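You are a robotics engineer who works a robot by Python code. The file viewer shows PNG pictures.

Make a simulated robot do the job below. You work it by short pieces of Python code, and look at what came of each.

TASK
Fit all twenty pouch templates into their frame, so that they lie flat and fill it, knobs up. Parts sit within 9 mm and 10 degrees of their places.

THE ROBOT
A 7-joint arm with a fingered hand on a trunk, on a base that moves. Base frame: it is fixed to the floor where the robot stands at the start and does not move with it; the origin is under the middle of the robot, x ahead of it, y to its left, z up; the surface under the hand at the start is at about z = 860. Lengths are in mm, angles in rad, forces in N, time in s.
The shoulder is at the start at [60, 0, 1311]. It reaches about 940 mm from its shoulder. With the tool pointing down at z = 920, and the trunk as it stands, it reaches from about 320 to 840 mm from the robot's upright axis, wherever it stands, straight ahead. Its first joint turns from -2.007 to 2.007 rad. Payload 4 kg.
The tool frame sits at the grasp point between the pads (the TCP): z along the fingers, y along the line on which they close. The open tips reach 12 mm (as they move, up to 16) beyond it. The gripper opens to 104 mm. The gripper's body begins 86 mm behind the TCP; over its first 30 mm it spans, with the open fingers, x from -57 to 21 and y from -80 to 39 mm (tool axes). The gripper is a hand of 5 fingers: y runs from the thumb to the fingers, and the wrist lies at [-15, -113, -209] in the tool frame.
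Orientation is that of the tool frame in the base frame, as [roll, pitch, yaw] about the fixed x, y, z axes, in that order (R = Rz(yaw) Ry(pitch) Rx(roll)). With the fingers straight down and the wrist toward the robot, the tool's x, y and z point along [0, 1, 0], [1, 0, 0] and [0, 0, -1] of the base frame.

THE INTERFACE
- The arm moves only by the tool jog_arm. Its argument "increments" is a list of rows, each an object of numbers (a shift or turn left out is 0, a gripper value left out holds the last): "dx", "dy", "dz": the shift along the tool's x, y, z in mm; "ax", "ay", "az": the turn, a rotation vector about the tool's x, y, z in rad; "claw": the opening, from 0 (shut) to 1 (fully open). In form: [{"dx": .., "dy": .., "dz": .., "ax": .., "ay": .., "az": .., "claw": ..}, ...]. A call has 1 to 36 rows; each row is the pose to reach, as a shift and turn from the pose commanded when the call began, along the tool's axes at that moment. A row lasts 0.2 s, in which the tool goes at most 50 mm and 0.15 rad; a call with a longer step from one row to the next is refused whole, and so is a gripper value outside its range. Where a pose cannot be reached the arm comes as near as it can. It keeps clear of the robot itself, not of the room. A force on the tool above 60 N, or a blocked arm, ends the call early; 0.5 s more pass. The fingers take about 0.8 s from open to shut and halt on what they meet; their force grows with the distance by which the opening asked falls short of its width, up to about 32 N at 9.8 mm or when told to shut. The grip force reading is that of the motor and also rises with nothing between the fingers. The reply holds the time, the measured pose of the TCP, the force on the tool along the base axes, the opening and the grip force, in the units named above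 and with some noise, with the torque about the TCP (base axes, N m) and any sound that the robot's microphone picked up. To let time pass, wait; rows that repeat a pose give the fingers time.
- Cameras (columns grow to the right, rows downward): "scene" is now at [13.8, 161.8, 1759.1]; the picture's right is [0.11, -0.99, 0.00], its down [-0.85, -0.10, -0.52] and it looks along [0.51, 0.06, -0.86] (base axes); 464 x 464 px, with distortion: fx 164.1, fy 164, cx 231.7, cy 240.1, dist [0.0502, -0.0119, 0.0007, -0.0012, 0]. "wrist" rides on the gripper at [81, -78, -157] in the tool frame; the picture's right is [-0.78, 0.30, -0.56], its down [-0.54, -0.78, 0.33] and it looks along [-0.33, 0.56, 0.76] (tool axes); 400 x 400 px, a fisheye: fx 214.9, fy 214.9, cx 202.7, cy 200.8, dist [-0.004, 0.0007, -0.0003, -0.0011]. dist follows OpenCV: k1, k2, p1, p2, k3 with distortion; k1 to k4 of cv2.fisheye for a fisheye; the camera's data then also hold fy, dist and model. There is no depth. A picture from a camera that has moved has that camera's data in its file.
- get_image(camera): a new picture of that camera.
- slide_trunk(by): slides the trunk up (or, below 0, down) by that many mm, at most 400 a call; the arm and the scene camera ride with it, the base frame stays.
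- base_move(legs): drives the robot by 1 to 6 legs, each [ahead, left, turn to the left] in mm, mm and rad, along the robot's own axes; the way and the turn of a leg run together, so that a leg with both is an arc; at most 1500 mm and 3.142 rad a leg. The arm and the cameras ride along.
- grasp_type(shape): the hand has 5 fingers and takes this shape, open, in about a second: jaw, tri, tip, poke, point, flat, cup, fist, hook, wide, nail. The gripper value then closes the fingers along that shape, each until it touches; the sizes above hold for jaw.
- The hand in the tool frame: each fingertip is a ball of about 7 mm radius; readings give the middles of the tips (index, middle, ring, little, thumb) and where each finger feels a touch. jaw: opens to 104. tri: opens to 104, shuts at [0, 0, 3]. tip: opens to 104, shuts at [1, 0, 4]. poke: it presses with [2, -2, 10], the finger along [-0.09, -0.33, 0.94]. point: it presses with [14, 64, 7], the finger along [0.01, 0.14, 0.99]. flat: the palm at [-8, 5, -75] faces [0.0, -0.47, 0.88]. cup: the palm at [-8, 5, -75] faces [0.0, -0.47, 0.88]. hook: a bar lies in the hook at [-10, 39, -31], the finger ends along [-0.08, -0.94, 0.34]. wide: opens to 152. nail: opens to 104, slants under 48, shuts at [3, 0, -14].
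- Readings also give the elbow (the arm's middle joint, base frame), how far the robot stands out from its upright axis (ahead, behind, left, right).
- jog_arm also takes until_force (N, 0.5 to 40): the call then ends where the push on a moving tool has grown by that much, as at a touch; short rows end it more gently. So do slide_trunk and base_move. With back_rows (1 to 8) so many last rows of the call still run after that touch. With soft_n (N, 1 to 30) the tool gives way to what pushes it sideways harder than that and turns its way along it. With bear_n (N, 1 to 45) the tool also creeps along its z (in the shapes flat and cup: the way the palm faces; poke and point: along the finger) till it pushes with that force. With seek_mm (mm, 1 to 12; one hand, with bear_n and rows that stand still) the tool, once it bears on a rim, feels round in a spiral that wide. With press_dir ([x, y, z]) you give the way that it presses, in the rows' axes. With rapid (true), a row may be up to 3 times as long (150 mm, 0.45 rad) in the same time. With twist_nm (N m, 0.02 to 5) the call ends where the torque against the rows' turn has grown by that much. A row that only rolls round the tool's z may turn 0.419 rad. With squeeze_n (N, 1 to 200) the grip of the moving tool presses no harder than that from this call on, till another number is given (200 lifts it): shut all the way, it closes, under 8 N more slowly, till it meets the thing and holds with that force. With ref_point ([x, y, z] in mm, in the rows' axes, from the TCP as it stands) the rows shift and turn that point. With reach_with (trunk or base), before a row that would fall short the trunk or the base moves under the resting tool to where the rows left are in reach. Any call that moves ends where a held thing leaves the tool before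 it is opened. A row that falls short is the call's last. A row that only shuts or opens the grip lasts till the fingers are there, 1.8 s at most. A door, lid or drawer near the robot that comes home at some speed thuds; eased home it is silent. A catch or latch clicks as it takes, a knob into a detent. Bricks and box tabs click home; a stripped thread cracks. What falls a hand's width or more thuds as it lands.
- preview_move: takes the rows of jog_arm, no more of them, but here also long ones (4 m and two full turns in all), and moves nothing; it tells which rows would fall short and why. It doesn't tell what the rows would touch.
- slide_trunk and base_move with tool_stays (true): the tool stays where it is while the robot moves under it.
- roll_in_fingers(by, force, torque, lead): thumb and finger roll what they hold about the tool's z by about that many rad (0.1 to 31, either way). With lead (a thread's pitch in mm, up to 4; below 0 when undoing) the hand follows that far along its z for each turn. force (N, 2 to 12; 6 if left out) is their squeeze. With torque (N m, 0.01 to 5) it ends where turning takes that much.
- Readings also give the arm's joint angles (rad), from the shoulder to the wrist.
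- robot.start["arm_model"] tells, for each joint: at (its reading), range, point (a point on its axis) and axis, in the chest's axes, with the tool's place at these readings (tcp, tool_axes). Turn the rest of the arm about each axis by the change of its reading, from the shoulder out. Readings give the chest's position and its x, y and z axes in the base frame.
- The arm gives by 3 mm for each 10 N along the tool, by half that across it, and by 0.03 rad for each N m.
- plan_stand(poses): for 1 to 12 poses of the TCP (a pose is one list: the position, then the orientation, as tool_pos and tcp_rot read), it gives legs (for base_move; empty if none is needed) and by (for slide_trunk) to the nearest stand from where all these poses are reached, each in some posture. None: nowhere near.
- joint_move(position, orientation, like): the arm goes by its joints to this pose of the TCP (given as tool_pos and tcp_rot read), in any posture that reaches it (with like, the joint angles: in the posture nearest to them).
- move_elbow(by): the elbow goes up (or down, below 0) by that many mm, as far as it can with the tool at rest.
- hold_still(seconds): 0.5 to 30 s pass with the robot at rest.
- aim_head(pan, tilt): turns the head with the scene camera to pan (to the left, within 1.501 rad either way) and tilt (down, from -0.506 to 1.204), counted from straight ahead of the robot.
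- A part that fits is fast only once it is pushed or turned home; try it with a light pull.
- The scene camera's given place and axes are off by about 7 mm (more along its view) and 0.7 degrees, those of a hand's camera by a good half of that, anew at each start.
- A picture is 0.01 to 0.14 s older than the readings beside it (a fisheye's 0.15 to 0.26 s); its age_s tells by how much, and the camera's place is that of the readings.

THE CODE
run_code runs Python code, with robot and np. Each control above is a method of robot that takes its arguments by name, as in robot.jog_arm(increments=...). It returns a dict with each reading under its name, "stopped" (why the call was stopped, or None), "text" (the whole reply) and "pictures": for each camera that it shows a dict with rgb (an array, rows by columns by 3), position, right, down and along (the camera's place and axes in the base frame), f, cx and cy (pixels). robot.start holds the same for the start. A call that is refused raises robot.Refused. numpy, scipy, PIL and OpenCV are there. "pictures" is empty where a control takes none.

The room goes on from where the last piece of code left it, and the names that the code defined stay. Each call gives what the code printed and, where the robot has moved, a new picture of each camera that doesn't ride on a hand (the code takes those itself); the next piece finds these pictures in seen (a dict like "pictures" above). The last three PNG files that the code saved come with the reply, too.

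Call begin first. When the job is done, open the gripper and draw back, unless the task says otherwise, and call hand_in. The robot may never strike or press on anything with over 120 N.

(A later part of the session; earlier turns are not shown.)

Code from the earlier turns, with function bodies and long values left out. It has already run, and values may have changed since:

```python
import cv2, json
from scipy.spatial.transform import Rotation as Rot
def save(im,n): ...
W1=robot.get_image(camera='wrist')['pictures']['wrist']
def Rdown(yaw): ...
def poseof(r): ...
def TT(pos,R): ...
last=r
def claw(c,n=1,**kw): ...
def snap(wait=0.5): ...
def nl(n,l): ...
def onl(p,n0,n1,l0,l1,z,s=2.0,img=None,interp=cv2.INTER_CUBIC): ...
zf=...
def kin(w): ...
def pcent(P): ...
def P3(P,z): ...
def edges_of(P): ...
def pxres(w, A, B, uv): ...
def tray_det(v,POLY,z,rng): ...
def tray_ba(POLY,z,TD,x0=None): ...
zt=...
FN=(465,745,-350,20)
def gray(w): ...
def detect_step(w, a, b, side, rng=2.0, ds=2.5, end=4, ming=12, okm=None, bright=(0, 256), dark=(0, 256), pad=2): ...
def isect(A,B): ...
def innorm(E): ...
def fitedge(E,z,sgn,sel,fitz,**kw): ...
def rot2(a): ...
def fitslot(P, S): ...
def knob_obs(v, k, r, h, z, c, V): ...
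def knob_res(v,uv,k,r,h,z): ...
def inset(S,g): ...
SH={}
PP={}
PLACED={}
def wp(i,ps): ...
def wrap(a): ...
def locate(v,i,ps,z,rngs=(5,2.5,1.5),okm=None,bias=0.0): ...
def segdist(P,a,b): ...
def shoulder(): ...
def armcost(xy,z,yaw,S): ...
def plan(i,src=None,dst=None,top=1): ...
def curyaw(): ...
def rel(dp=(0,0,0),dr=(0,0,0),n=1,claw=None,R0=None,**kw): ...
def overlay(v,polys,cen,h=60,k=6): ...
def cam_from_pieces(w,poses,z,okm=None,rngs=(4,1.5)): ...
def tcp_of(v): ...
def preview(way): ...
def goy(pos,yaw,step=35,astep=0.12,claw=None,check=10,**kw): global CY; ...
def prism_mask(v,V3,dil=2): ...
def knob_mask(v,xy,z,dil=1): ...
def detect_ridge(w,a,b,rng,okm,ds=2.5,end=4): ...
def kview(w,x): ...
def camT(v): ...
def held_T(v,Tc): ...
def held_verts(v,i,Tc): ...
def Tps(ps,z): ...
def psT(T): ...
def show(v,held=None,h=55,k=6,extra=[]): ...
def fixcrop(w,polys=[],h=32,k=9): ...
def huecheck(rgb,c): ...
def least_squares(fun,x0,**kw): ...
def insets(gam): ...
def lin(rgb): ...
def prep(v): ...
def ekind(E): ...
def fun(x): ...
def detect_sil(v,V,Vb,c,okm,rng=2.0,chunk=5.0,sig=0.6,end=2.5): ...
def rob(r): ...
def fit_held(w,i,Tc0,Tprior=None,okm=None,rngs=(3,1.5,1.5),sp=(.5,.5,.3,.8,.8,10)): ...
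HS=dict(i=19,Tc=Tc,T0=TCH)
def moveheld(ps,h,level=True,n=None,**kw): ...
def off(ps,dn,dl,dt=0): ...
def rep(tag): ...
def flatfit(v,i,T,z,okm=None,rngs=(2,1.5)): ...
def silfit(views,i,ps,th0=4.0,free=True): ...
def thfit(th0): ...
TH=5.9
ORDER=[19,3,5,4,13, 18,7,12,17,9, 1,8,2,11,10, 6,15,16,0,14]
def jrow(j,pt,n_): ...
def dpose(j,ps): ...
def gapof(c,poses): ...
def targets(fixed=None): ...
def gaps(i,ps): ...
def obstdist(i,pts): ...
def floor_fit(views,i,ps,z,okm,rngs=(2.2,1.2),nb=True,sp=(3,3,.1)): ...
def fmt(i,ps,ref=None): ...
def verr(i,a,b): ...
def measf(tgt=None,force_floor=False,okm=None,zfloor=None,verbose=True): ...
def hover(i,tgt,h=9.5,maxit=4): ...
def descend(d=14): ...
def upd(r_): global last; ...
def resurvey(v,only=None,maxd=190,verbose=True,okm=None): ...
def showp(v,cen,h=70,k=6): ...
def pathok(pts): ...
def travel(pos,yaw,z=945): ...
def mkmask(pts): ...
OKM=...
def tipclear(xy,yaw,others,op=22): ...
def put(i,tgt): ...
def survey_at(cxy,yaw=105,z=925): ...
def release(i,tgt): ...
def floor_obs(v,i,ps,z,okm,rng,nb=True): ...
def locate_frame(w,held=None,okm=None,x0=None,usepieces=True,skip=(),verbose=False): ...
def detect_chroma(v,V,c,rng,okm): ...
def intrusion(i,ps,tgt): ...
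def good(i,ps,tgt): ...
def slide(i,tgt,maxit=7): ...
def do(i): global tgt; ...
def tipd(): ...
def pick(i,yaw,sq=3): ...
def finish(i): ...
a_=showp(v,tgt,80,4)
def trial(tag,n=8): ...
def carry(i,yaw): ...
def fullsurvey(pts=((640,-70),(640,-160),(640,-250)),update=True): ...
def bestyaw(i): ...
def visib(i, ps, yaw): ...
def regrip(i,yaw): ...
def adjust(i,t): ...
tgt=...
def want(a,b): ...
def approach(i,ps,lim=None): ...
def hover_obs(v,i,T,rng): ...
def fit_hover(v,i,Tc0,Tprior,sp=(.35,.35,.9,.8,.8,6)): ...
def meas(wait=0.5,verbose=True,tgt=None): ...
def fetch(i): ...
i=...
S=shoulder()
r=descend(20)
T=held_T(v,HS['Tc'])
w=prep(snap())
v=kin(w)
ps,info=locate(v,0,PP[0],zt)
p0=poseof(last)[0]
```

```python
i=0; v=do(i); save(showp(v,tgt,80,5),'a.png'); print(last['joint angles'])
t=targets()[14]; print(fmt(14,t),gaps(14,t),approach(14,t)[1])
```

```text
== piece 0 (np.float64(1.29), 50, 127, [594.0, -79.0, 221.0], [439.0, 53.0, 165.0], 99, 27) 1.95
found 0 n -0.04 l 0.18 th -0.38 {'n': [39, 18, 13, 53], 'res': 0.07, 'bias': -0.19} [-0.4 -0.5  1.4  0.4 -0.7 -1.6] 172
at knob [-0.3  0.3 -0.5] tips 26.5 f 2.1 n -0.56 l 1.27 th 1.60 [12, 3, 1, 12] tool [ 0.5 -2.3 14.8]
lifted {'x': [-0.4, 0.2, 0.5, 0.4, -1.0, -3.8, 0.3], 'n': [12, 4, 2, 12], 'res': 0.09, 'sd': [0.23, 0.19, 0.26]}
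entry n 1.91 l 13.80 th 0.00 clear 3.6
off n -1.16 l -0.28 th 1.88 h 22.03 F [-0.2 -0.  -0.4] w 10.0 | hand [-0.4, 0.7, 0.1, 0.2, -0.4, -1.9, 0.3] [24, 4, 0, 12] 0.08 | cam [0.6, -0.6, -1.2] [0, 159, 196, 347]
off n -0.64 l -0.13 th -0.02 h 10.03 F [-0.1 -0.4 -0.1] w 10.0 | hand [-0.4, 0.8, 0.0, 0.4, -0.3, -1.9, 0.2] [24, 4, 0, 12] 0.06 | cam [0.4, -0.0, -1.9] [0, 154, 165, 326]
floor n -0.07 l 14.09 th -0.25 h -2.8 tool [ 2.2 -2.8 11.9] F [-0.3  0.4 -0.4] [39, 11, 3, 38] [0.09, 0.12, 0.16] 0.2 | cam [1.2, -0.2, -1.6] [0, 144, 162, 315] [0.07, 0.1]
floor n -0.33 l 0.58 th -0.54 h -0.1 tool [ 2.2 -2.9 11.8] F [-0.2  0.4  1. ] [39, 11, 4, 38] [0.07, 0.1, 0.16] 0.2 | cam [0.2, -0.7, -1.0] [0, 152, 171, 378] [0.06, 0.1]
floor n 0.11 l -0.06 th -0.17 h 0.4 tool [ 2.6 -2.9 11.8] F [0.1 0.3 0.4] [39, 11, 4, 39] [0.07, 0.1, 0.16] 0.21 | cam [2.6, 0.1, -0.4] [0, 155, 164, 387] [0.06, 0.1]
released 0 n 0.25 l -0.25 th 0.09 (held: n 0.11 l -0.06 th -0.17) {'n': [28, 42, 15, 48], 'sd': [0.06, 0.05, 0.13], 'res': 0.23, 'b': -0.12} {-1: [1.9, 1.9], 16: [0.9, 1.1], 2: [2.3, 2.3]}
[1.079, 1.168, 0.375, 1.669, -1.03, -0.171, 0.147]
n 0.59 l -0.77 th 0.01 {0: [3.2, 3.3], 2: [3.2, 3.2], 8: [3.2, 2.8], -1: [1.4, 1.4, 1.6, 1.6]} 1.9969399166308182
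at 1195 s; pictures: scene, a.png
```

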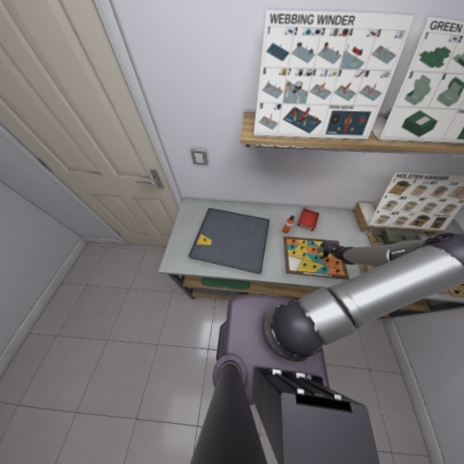

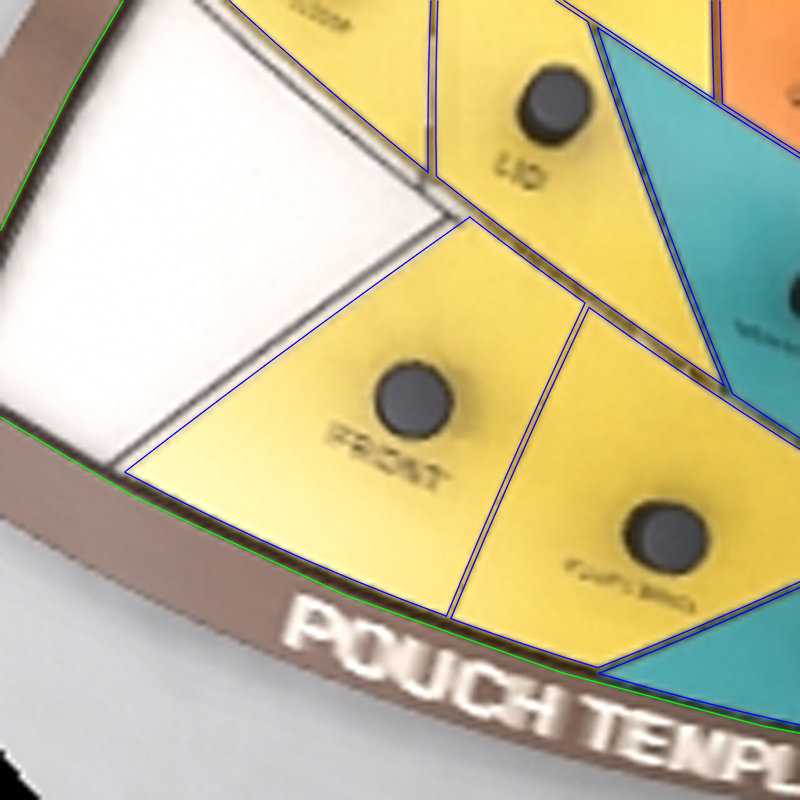

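```python
i=14; tgt=fetch(14)
for k in ('Tc','T0'):
    T_=HS[k].copy(); T_[:3,3]*=1-1.1/171; HS[k]=T_
hover(14,tgt,h=8.5,maxit=6); save(show(HS['v'],(14,HS['Tc']),75,6),'a.png'); print(gaps(14,psT(HS['T'])))
```

```text
== piece 14 (np.float64(0.05), 140, 48, [538.0, -4.0, 250.0], [376.0, -34.0, 175.0], 99, 23) 2.88
found 14 n 0.01 l -0.01 th -0.01 {'n': [11, 27, 49, 56], 'res': 0.06, 'bias': -0.03} [ 0.5 -0.  -1.7 -0.1  0.   0. ] 109
at knob [-0.1 -0.  -0.1] tips 26.8 f 2.8 n -1.10 l -0.50 th 1.25 [5, 2, 15, 17] tool [ 0.6 -1.8 14.4]
lifted {'x': [-0.1, 0.1, 0.1, -2.4, -0.1, 1.2, 0.1], 'n': [4, 4, 15, 17], 'res': 0.06, 'sd': [0.16, 0.24, 0.17]}
entry n 0.61 l -0.79 th 0.00 clear 2.0
off n -1.18 l 0.25 th 1.01 h 24.66 F [ 0.1  0.  -0.4] w 9.8 | hand [0.0, -0.0, 0.1, -0.3, 0.2, 2.2, -0.0] [4, 0, 0, 34] 0.07 | cam [0.9, -2.1, -0.3] [0, 178, 172, 414]
off n 0.68 l 0.18 th 0.42 h 8.05 F [-0.1  0.2  0.2] w 9.8 | hand [0.1, -0.1, 0.2, -0.3, 0.0, 2.4, -0.0] [4, 0, 0, 34] 0.05 | cam [0.5, -0.4, -0.1] [0, 192, 149, 412]
off n -0.74 l 0.32 th -0.12 h 8.50 F [ 0.   0.  -0.8] w 9.8 | hand [0.1, -0.1, 0.2, -0.3, 0.1, 2.4, -0.0] [4, 0, 0, 34] 0.07 | cam [-0.7, -0.6, -0.8] [0, 194, 152, 416]
off n 0.64 l -0.34 th -0.03 h 8.34 F [0.1 0.1 0.1] w 9.8 | hand [0.1, -0.1, 0.2, -0.3, 0.1, 2.4, -0.0] [4, 0, 0, 34] 0.05 | cam [-0.0, 0.1, -0.7] [0, 193, 145, 412]
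off n -0.54 l 0.03 th -0.08 h 8.73 F [ 0.1  0.  -0.2] w 9.8 | hand [0.1, -0.1, 0.2, -0.3, 0.1, 2.4, -0.0] [4, 0, 0, 34] 0.06 | cam [0.2, -0.5, -0.7] [0, 193, 144, 417]
{0: [2.5, 2.7], 2: [3.0, 3.0], 8: [2.9, 2.6], -1: [1.5, 1.5, 2.4, 2.3]}
at 1221 s; pictures: scene, a.png
```

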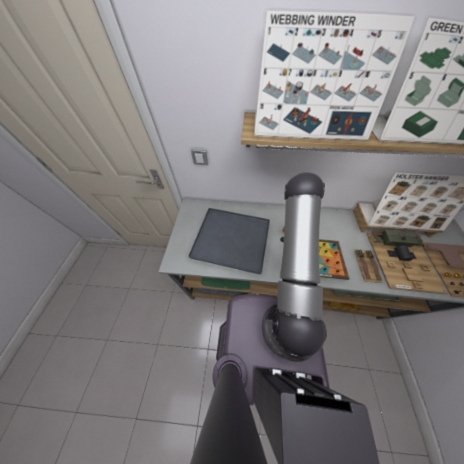

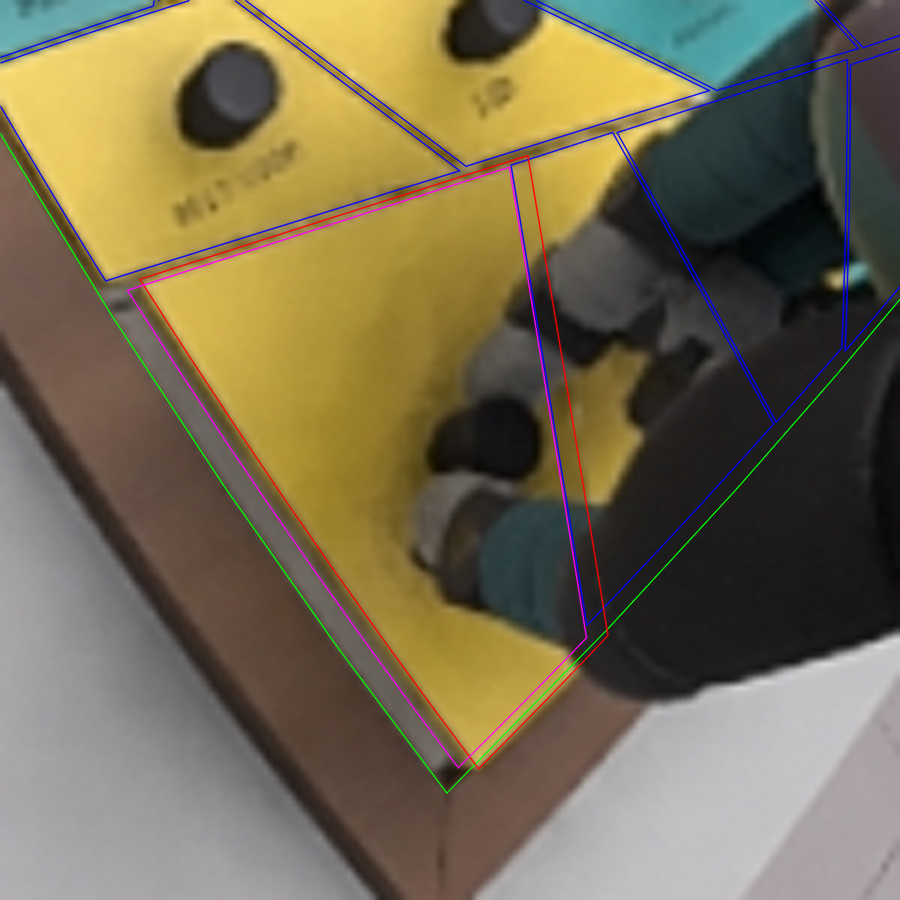

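```python
r_=descend(13); w=prep(snap()); v,fi=locate_frame(w,(14,HS['Tc'])); h=held_T(v,HS['Tc'])[2,3]-zf-TH; print(r_['stopped'],'h',h,last['mean force'],last['moment'])
if h<1.5: measf(tgt,True); print(gaps(14,psT(HS['T'])))
else: HS['v']=v
save(show(HS['v'],(14,HS['Tc']),75,6),'a.png')
```

```text
stopped in row 12: the force on the tool changed by as much as was asked; the commanded pose now lies on the row's line, as far along as the tool got h 0.1699772432308233 [-0.28, 0.03, -0.69] [0.03, 0.01, 0.01]
floor n -0.40 l -1.28 th -0.04 h 0.2 tool [ 0.5 -2.  13.2] F [-0.2  0.2 -0.3] [14, 5, 49, 56] [0.05, 0.07, 0.09] 0.18 | cam [0.5, -1.7, -0.1] [0, 197, 161, 422] [0.09, 0.09]
{0: [1.8, 2.0], 2: [3.4, 3.4], 8: [3.3, 2.9], -1: [1.0, 1.0, 2.9, 2.9]}
at 1225 s; pictures: scene, a.png
```

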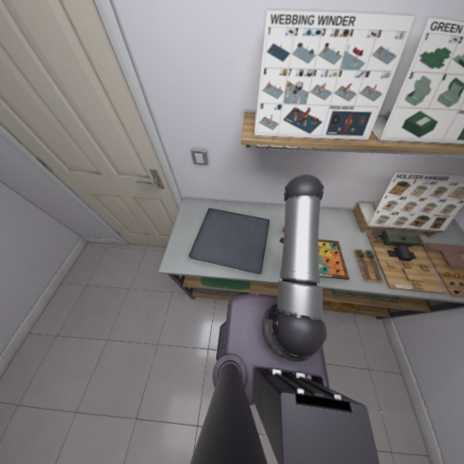

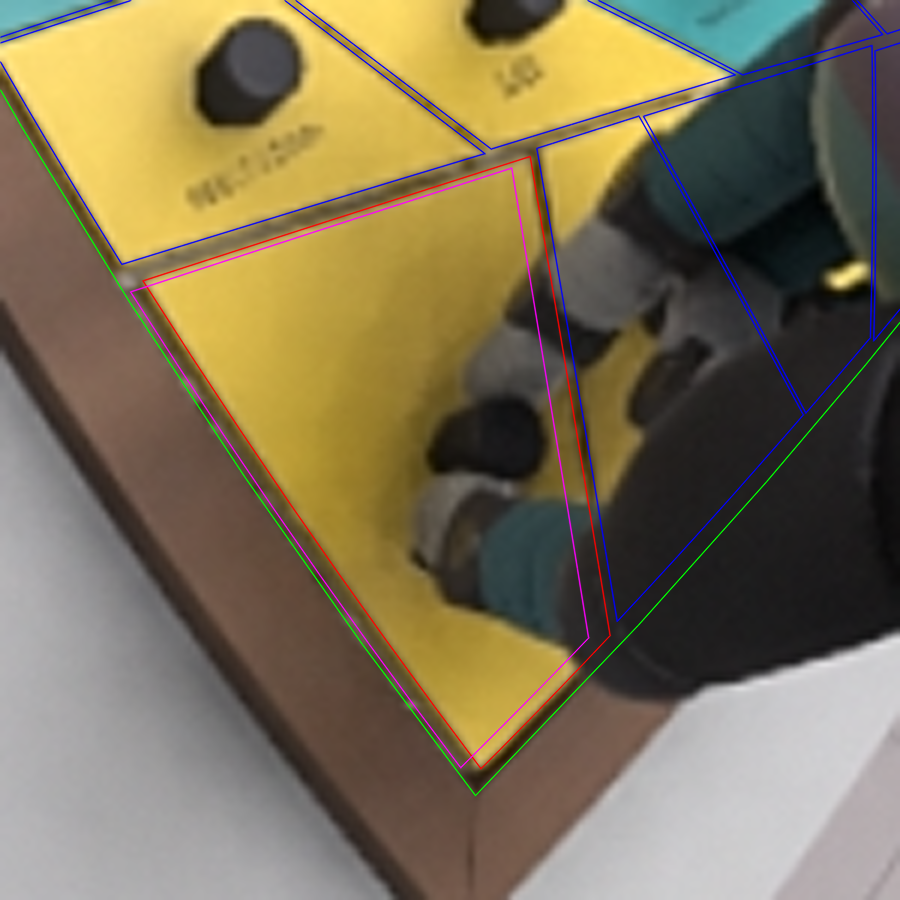

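```python
print(slide(14,tgt,4)); v=release(14,tgt)
ws=[survey_at(nl(n,l),y,z) for n,l,y,z in ((520,-60,100,925),(640,-70,100,925),(650,-170,90,925),(650,-260,80,925),(530,-270,100,925),(520,-170,110,925),(450,-200,130,930),(480,-150,105,1010))]
for it in range(2):
    vv=[locate_frame(w)[0] for w in ws]
    for j in PLACED:
        us=[v_ for v_ in vv[:6] if np.linalg.norm(v_['position'][:2]-PLACED[j][:2])<130]; PLACED[j],inf=floor_fit(us,j,PLACED[j],zf+TH,OKM)
for j in ORDER:
    us=[v_ for v_ in vv if np.linalg.norm(v_['position'][:2]-PLACED[j][:2])<230]; Ds=[floor_obs(v_,j,PLACED[j],zf+TH,OKM,2.0) for v_ in us]; S3=P3(SH[j],0)
    def fun(x):
        T=Tps(PLACED[j],zf+TH)@TT(x[:3],Rot.from_rotvec(np.radians(x[3:6])).as_matrix()); V=S3@T[:3,:3].T+T[:3,3]; o=[]
        for v_,D in zip(us,Ds):
            if len(D): e=D[:,0].astype(int); o.append(rob((pxres(v_,V[e],V[(e+1)%len(V)],D[:,2:4])-x[6])/D[:,4]))
        return np.concatenate(o)
    f=least_squares(fun,np.zeros(7)); d=dpose(j,PLACED[j])
    print('%2d'%j,'shift %.1f mm  turn %.1f deg  height %+.1f  tilt %.1f'%(np.linalg.norm(d[:2]),np.degrees(d[2]),f.x[2],np.hypot(*f.x[3:5])),'min gap',min(min(g) for g in gaps(j,PLACED[j]).values()))
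save(onl(vv[-1],*FN,zf+TH,3.4),'a.png'); save(cv2.resize(ws[-1]['rgb'],(1000,1000),interpolation=cv2.INTER_CUBIC),'b.png')
```

```text
floor n 0.60 l -0.88 th -0.11 h -0.3 tool [ 0.6 -2.  12.9] F [ 0.1 -0.2  0.2] [14, 5, 49, 56] [0.05, 0.06, 0.09] 0.2 | cam [0.5, -2.0, -1.0] [0, 198, 160, 412] [0.09, 0.09]
floor n -0.42 l 0.45 th -0.04 h -0.1 tool [ 0.7 -2.1 12.8] F [ 0.1  0.3 -0.2] [14, 5, 49, 56] [0.07, 0.07, 0.1] 0.12 | cam [0.1, -0.5, -1.5] [0, 196, 159, 418] [0.09, 0.09]
True
released 14 n -0.30 l 0.64 th -0.23 (held: n -0.42 l 0.45 th -0.04) {'n': [12, 53, 49, 52], 'sd': [0.06, 0.05, 0.1], 'res': 0.09, 'b': -0.29} {0: [3.4, 3.8], 2: [3.8, 3.8], 8: [3.4, 3.3], -1: [1.2, 1.1, 1.2, 0.8]}
19 shift 0.7 mm  turn -0.5 deg  height +0.5  tilt 0.9 min gap -0.0
 3 shift 1.0 mm  turn 0.3 deg  height +0.1  tilt 0.4 min gap 0.1
 5 shift 0.7 mm  turn 0.3 deg  height -0.1  tilt 1.5 min gap 0.2
 4 shift 1.5 mm  turn 0.1 deg  height -0.2  tilt 0.5 min gap -0.2
13 shift 1.0 mm  turn -0.2 deg  height -0.3  tilt 1.2 min gap -0.1
18 shift 1.0 mm  turn 0.2 deg  height +0.2  tilt 0.9 min gap -0.1
 7 shift 1.7 mm  turn 0.1 deg  height +0.3  tilt 1.2 min gap -0.1
12 shift 2.3 mm  turn -0.3 deg  height -0.2  tilt 1.1 min gap 0.5
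17 shift 1.8 mm  turn -0.5 deg  height -0.2  tilt 0.4 min gap 0.7
 9 shift 0.9 mm  turn 0.1 deg  height -0.2  tilt 0.8 min gap 0.6
 1 shift 1.3 mm  turn 0.1 deg  height +0.0  tilt 0.4 min gap 0.4
 8 shift 2.1 mm  turn -0.3 deg  height -0.4  tilt 0.6 min gap 0.7
 2 shift 2.3 mm  turn 0.0 deg  height -0.2  tilt 1.3 min gap 0.9
11 shift 2.0 mm  turn -0.2 deg  height -0.1  tilt 0.7 min gap 0.6
10 shift 1.5 mm  turn 0.5 deg  height -0.4  tilt 0.4 min gap 0.7
 6 shift 0.2 mm  turn -0.2 deg  height -0.3  tilt 0.6 min gap 0.7
15 shift 0.6 mm  turn -0.0 deg  height -0.7  tilt 1.1 min gap 0.4
16 shift 2.8 mm  turn -0.1 deg  height -0.3  tilt 0.6 min gap 1.0
 0 shift 3.4 mm  turn 0.0 deg  height -0.2  tilt 0.4 min gap 1.0
14 shift 0.4 mm  turn -0.3 deg  height -0.3  tilt 0.2 min gap 0.8
at 1250 s; pictures: scene, a.png, b.png
```

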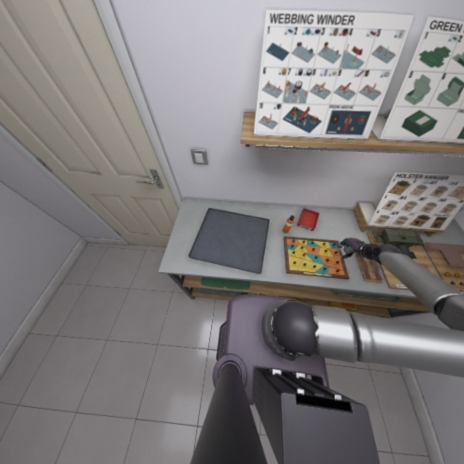

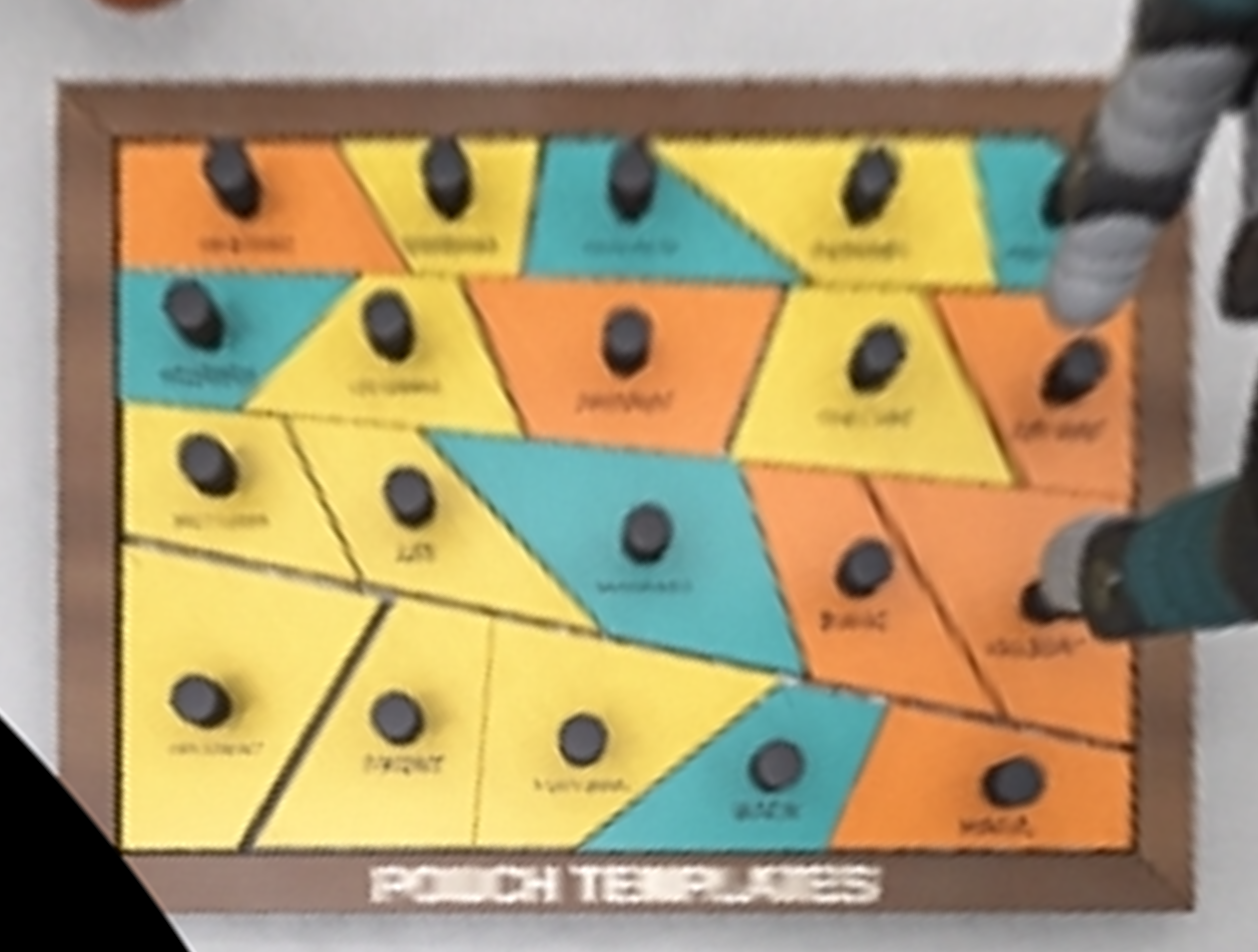

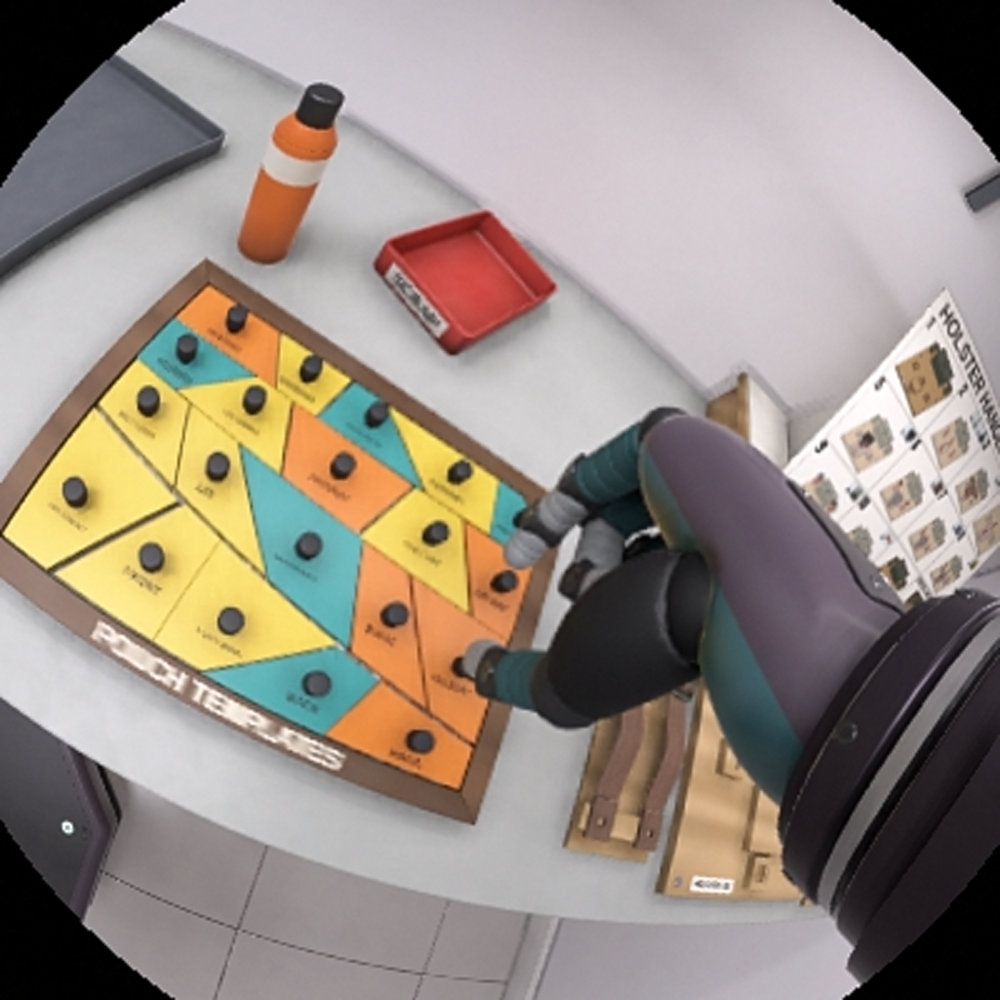

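```python
goy([*nl(540,-200),1130],np.radians(105)); claw(1.0,1,squeeze_n=200); goy([*nl(500,-120),1150],np.radians(105))
w=snap(1.0); print(last['tool_pos'],last['width'],last['force'])
B2=(400,1000,-520,640); save(np.vstack([onl(W1,*B2,864,1.0),onl(kin(w),*B2,864,1.0)]),'a.png'); save(cv2.resize(w['rgb'],(1000,1000),interpolation=cv2.INTER_CUBIC),'b.png')
```

```text
[514.7, 17.6, 1148.3] 93.4 [-0.7, 0.2, 0.2]
at 1259 s; pictures: scene, a.png, b.png
```

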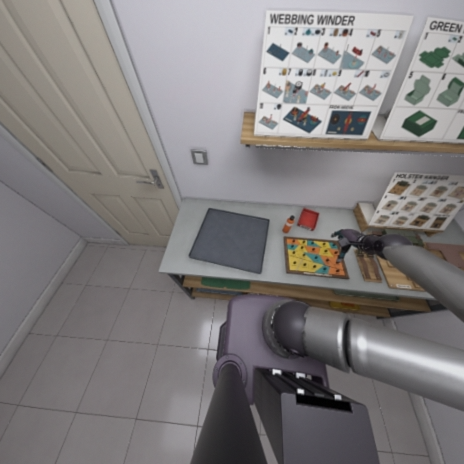

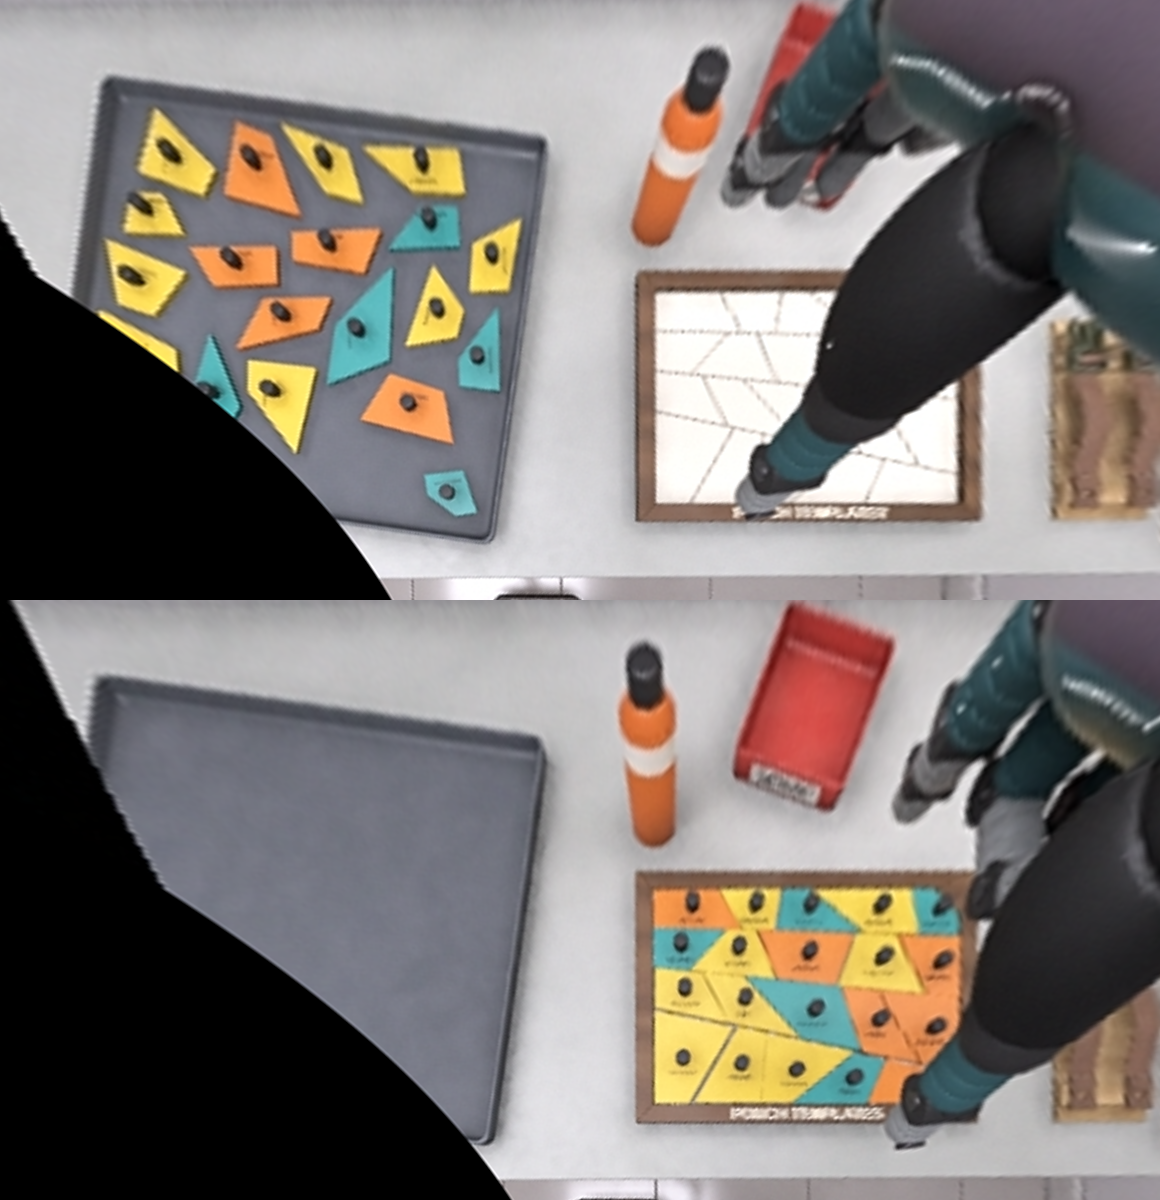

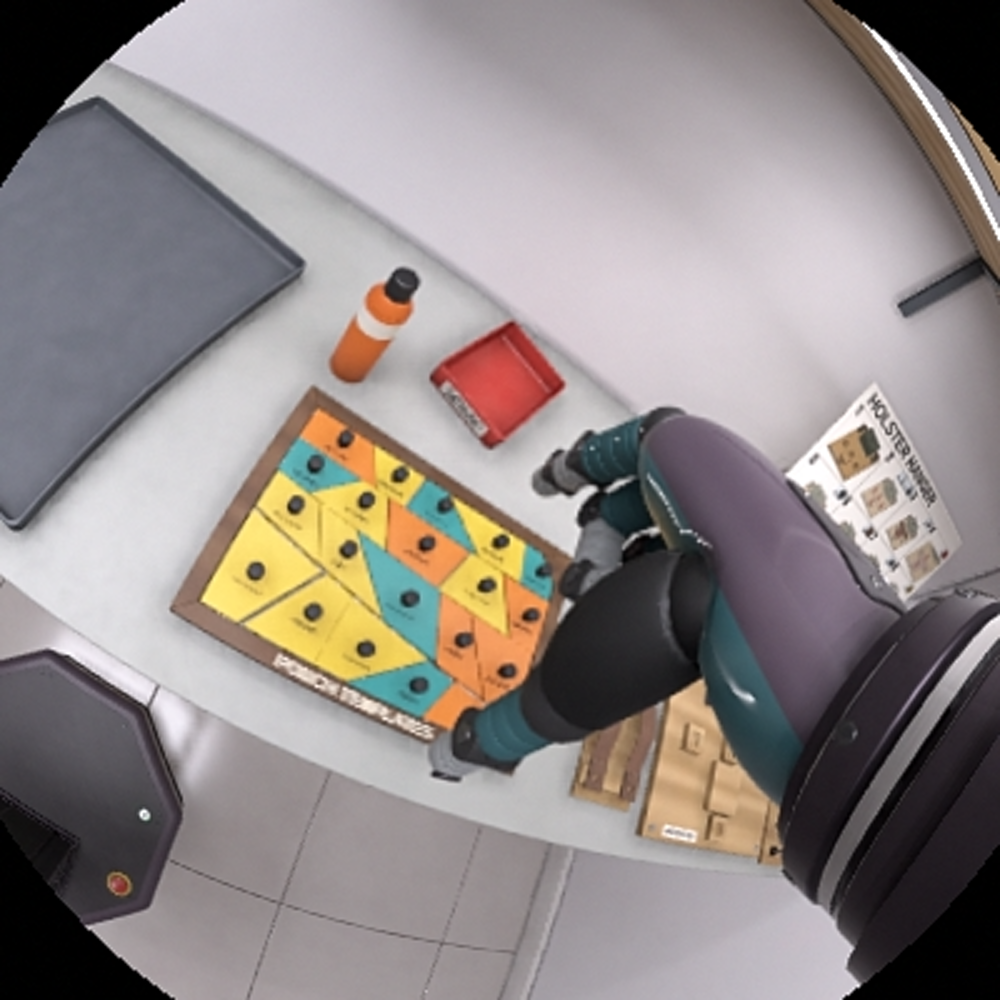

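Request:
hand_in()

```text
Handed in.
```

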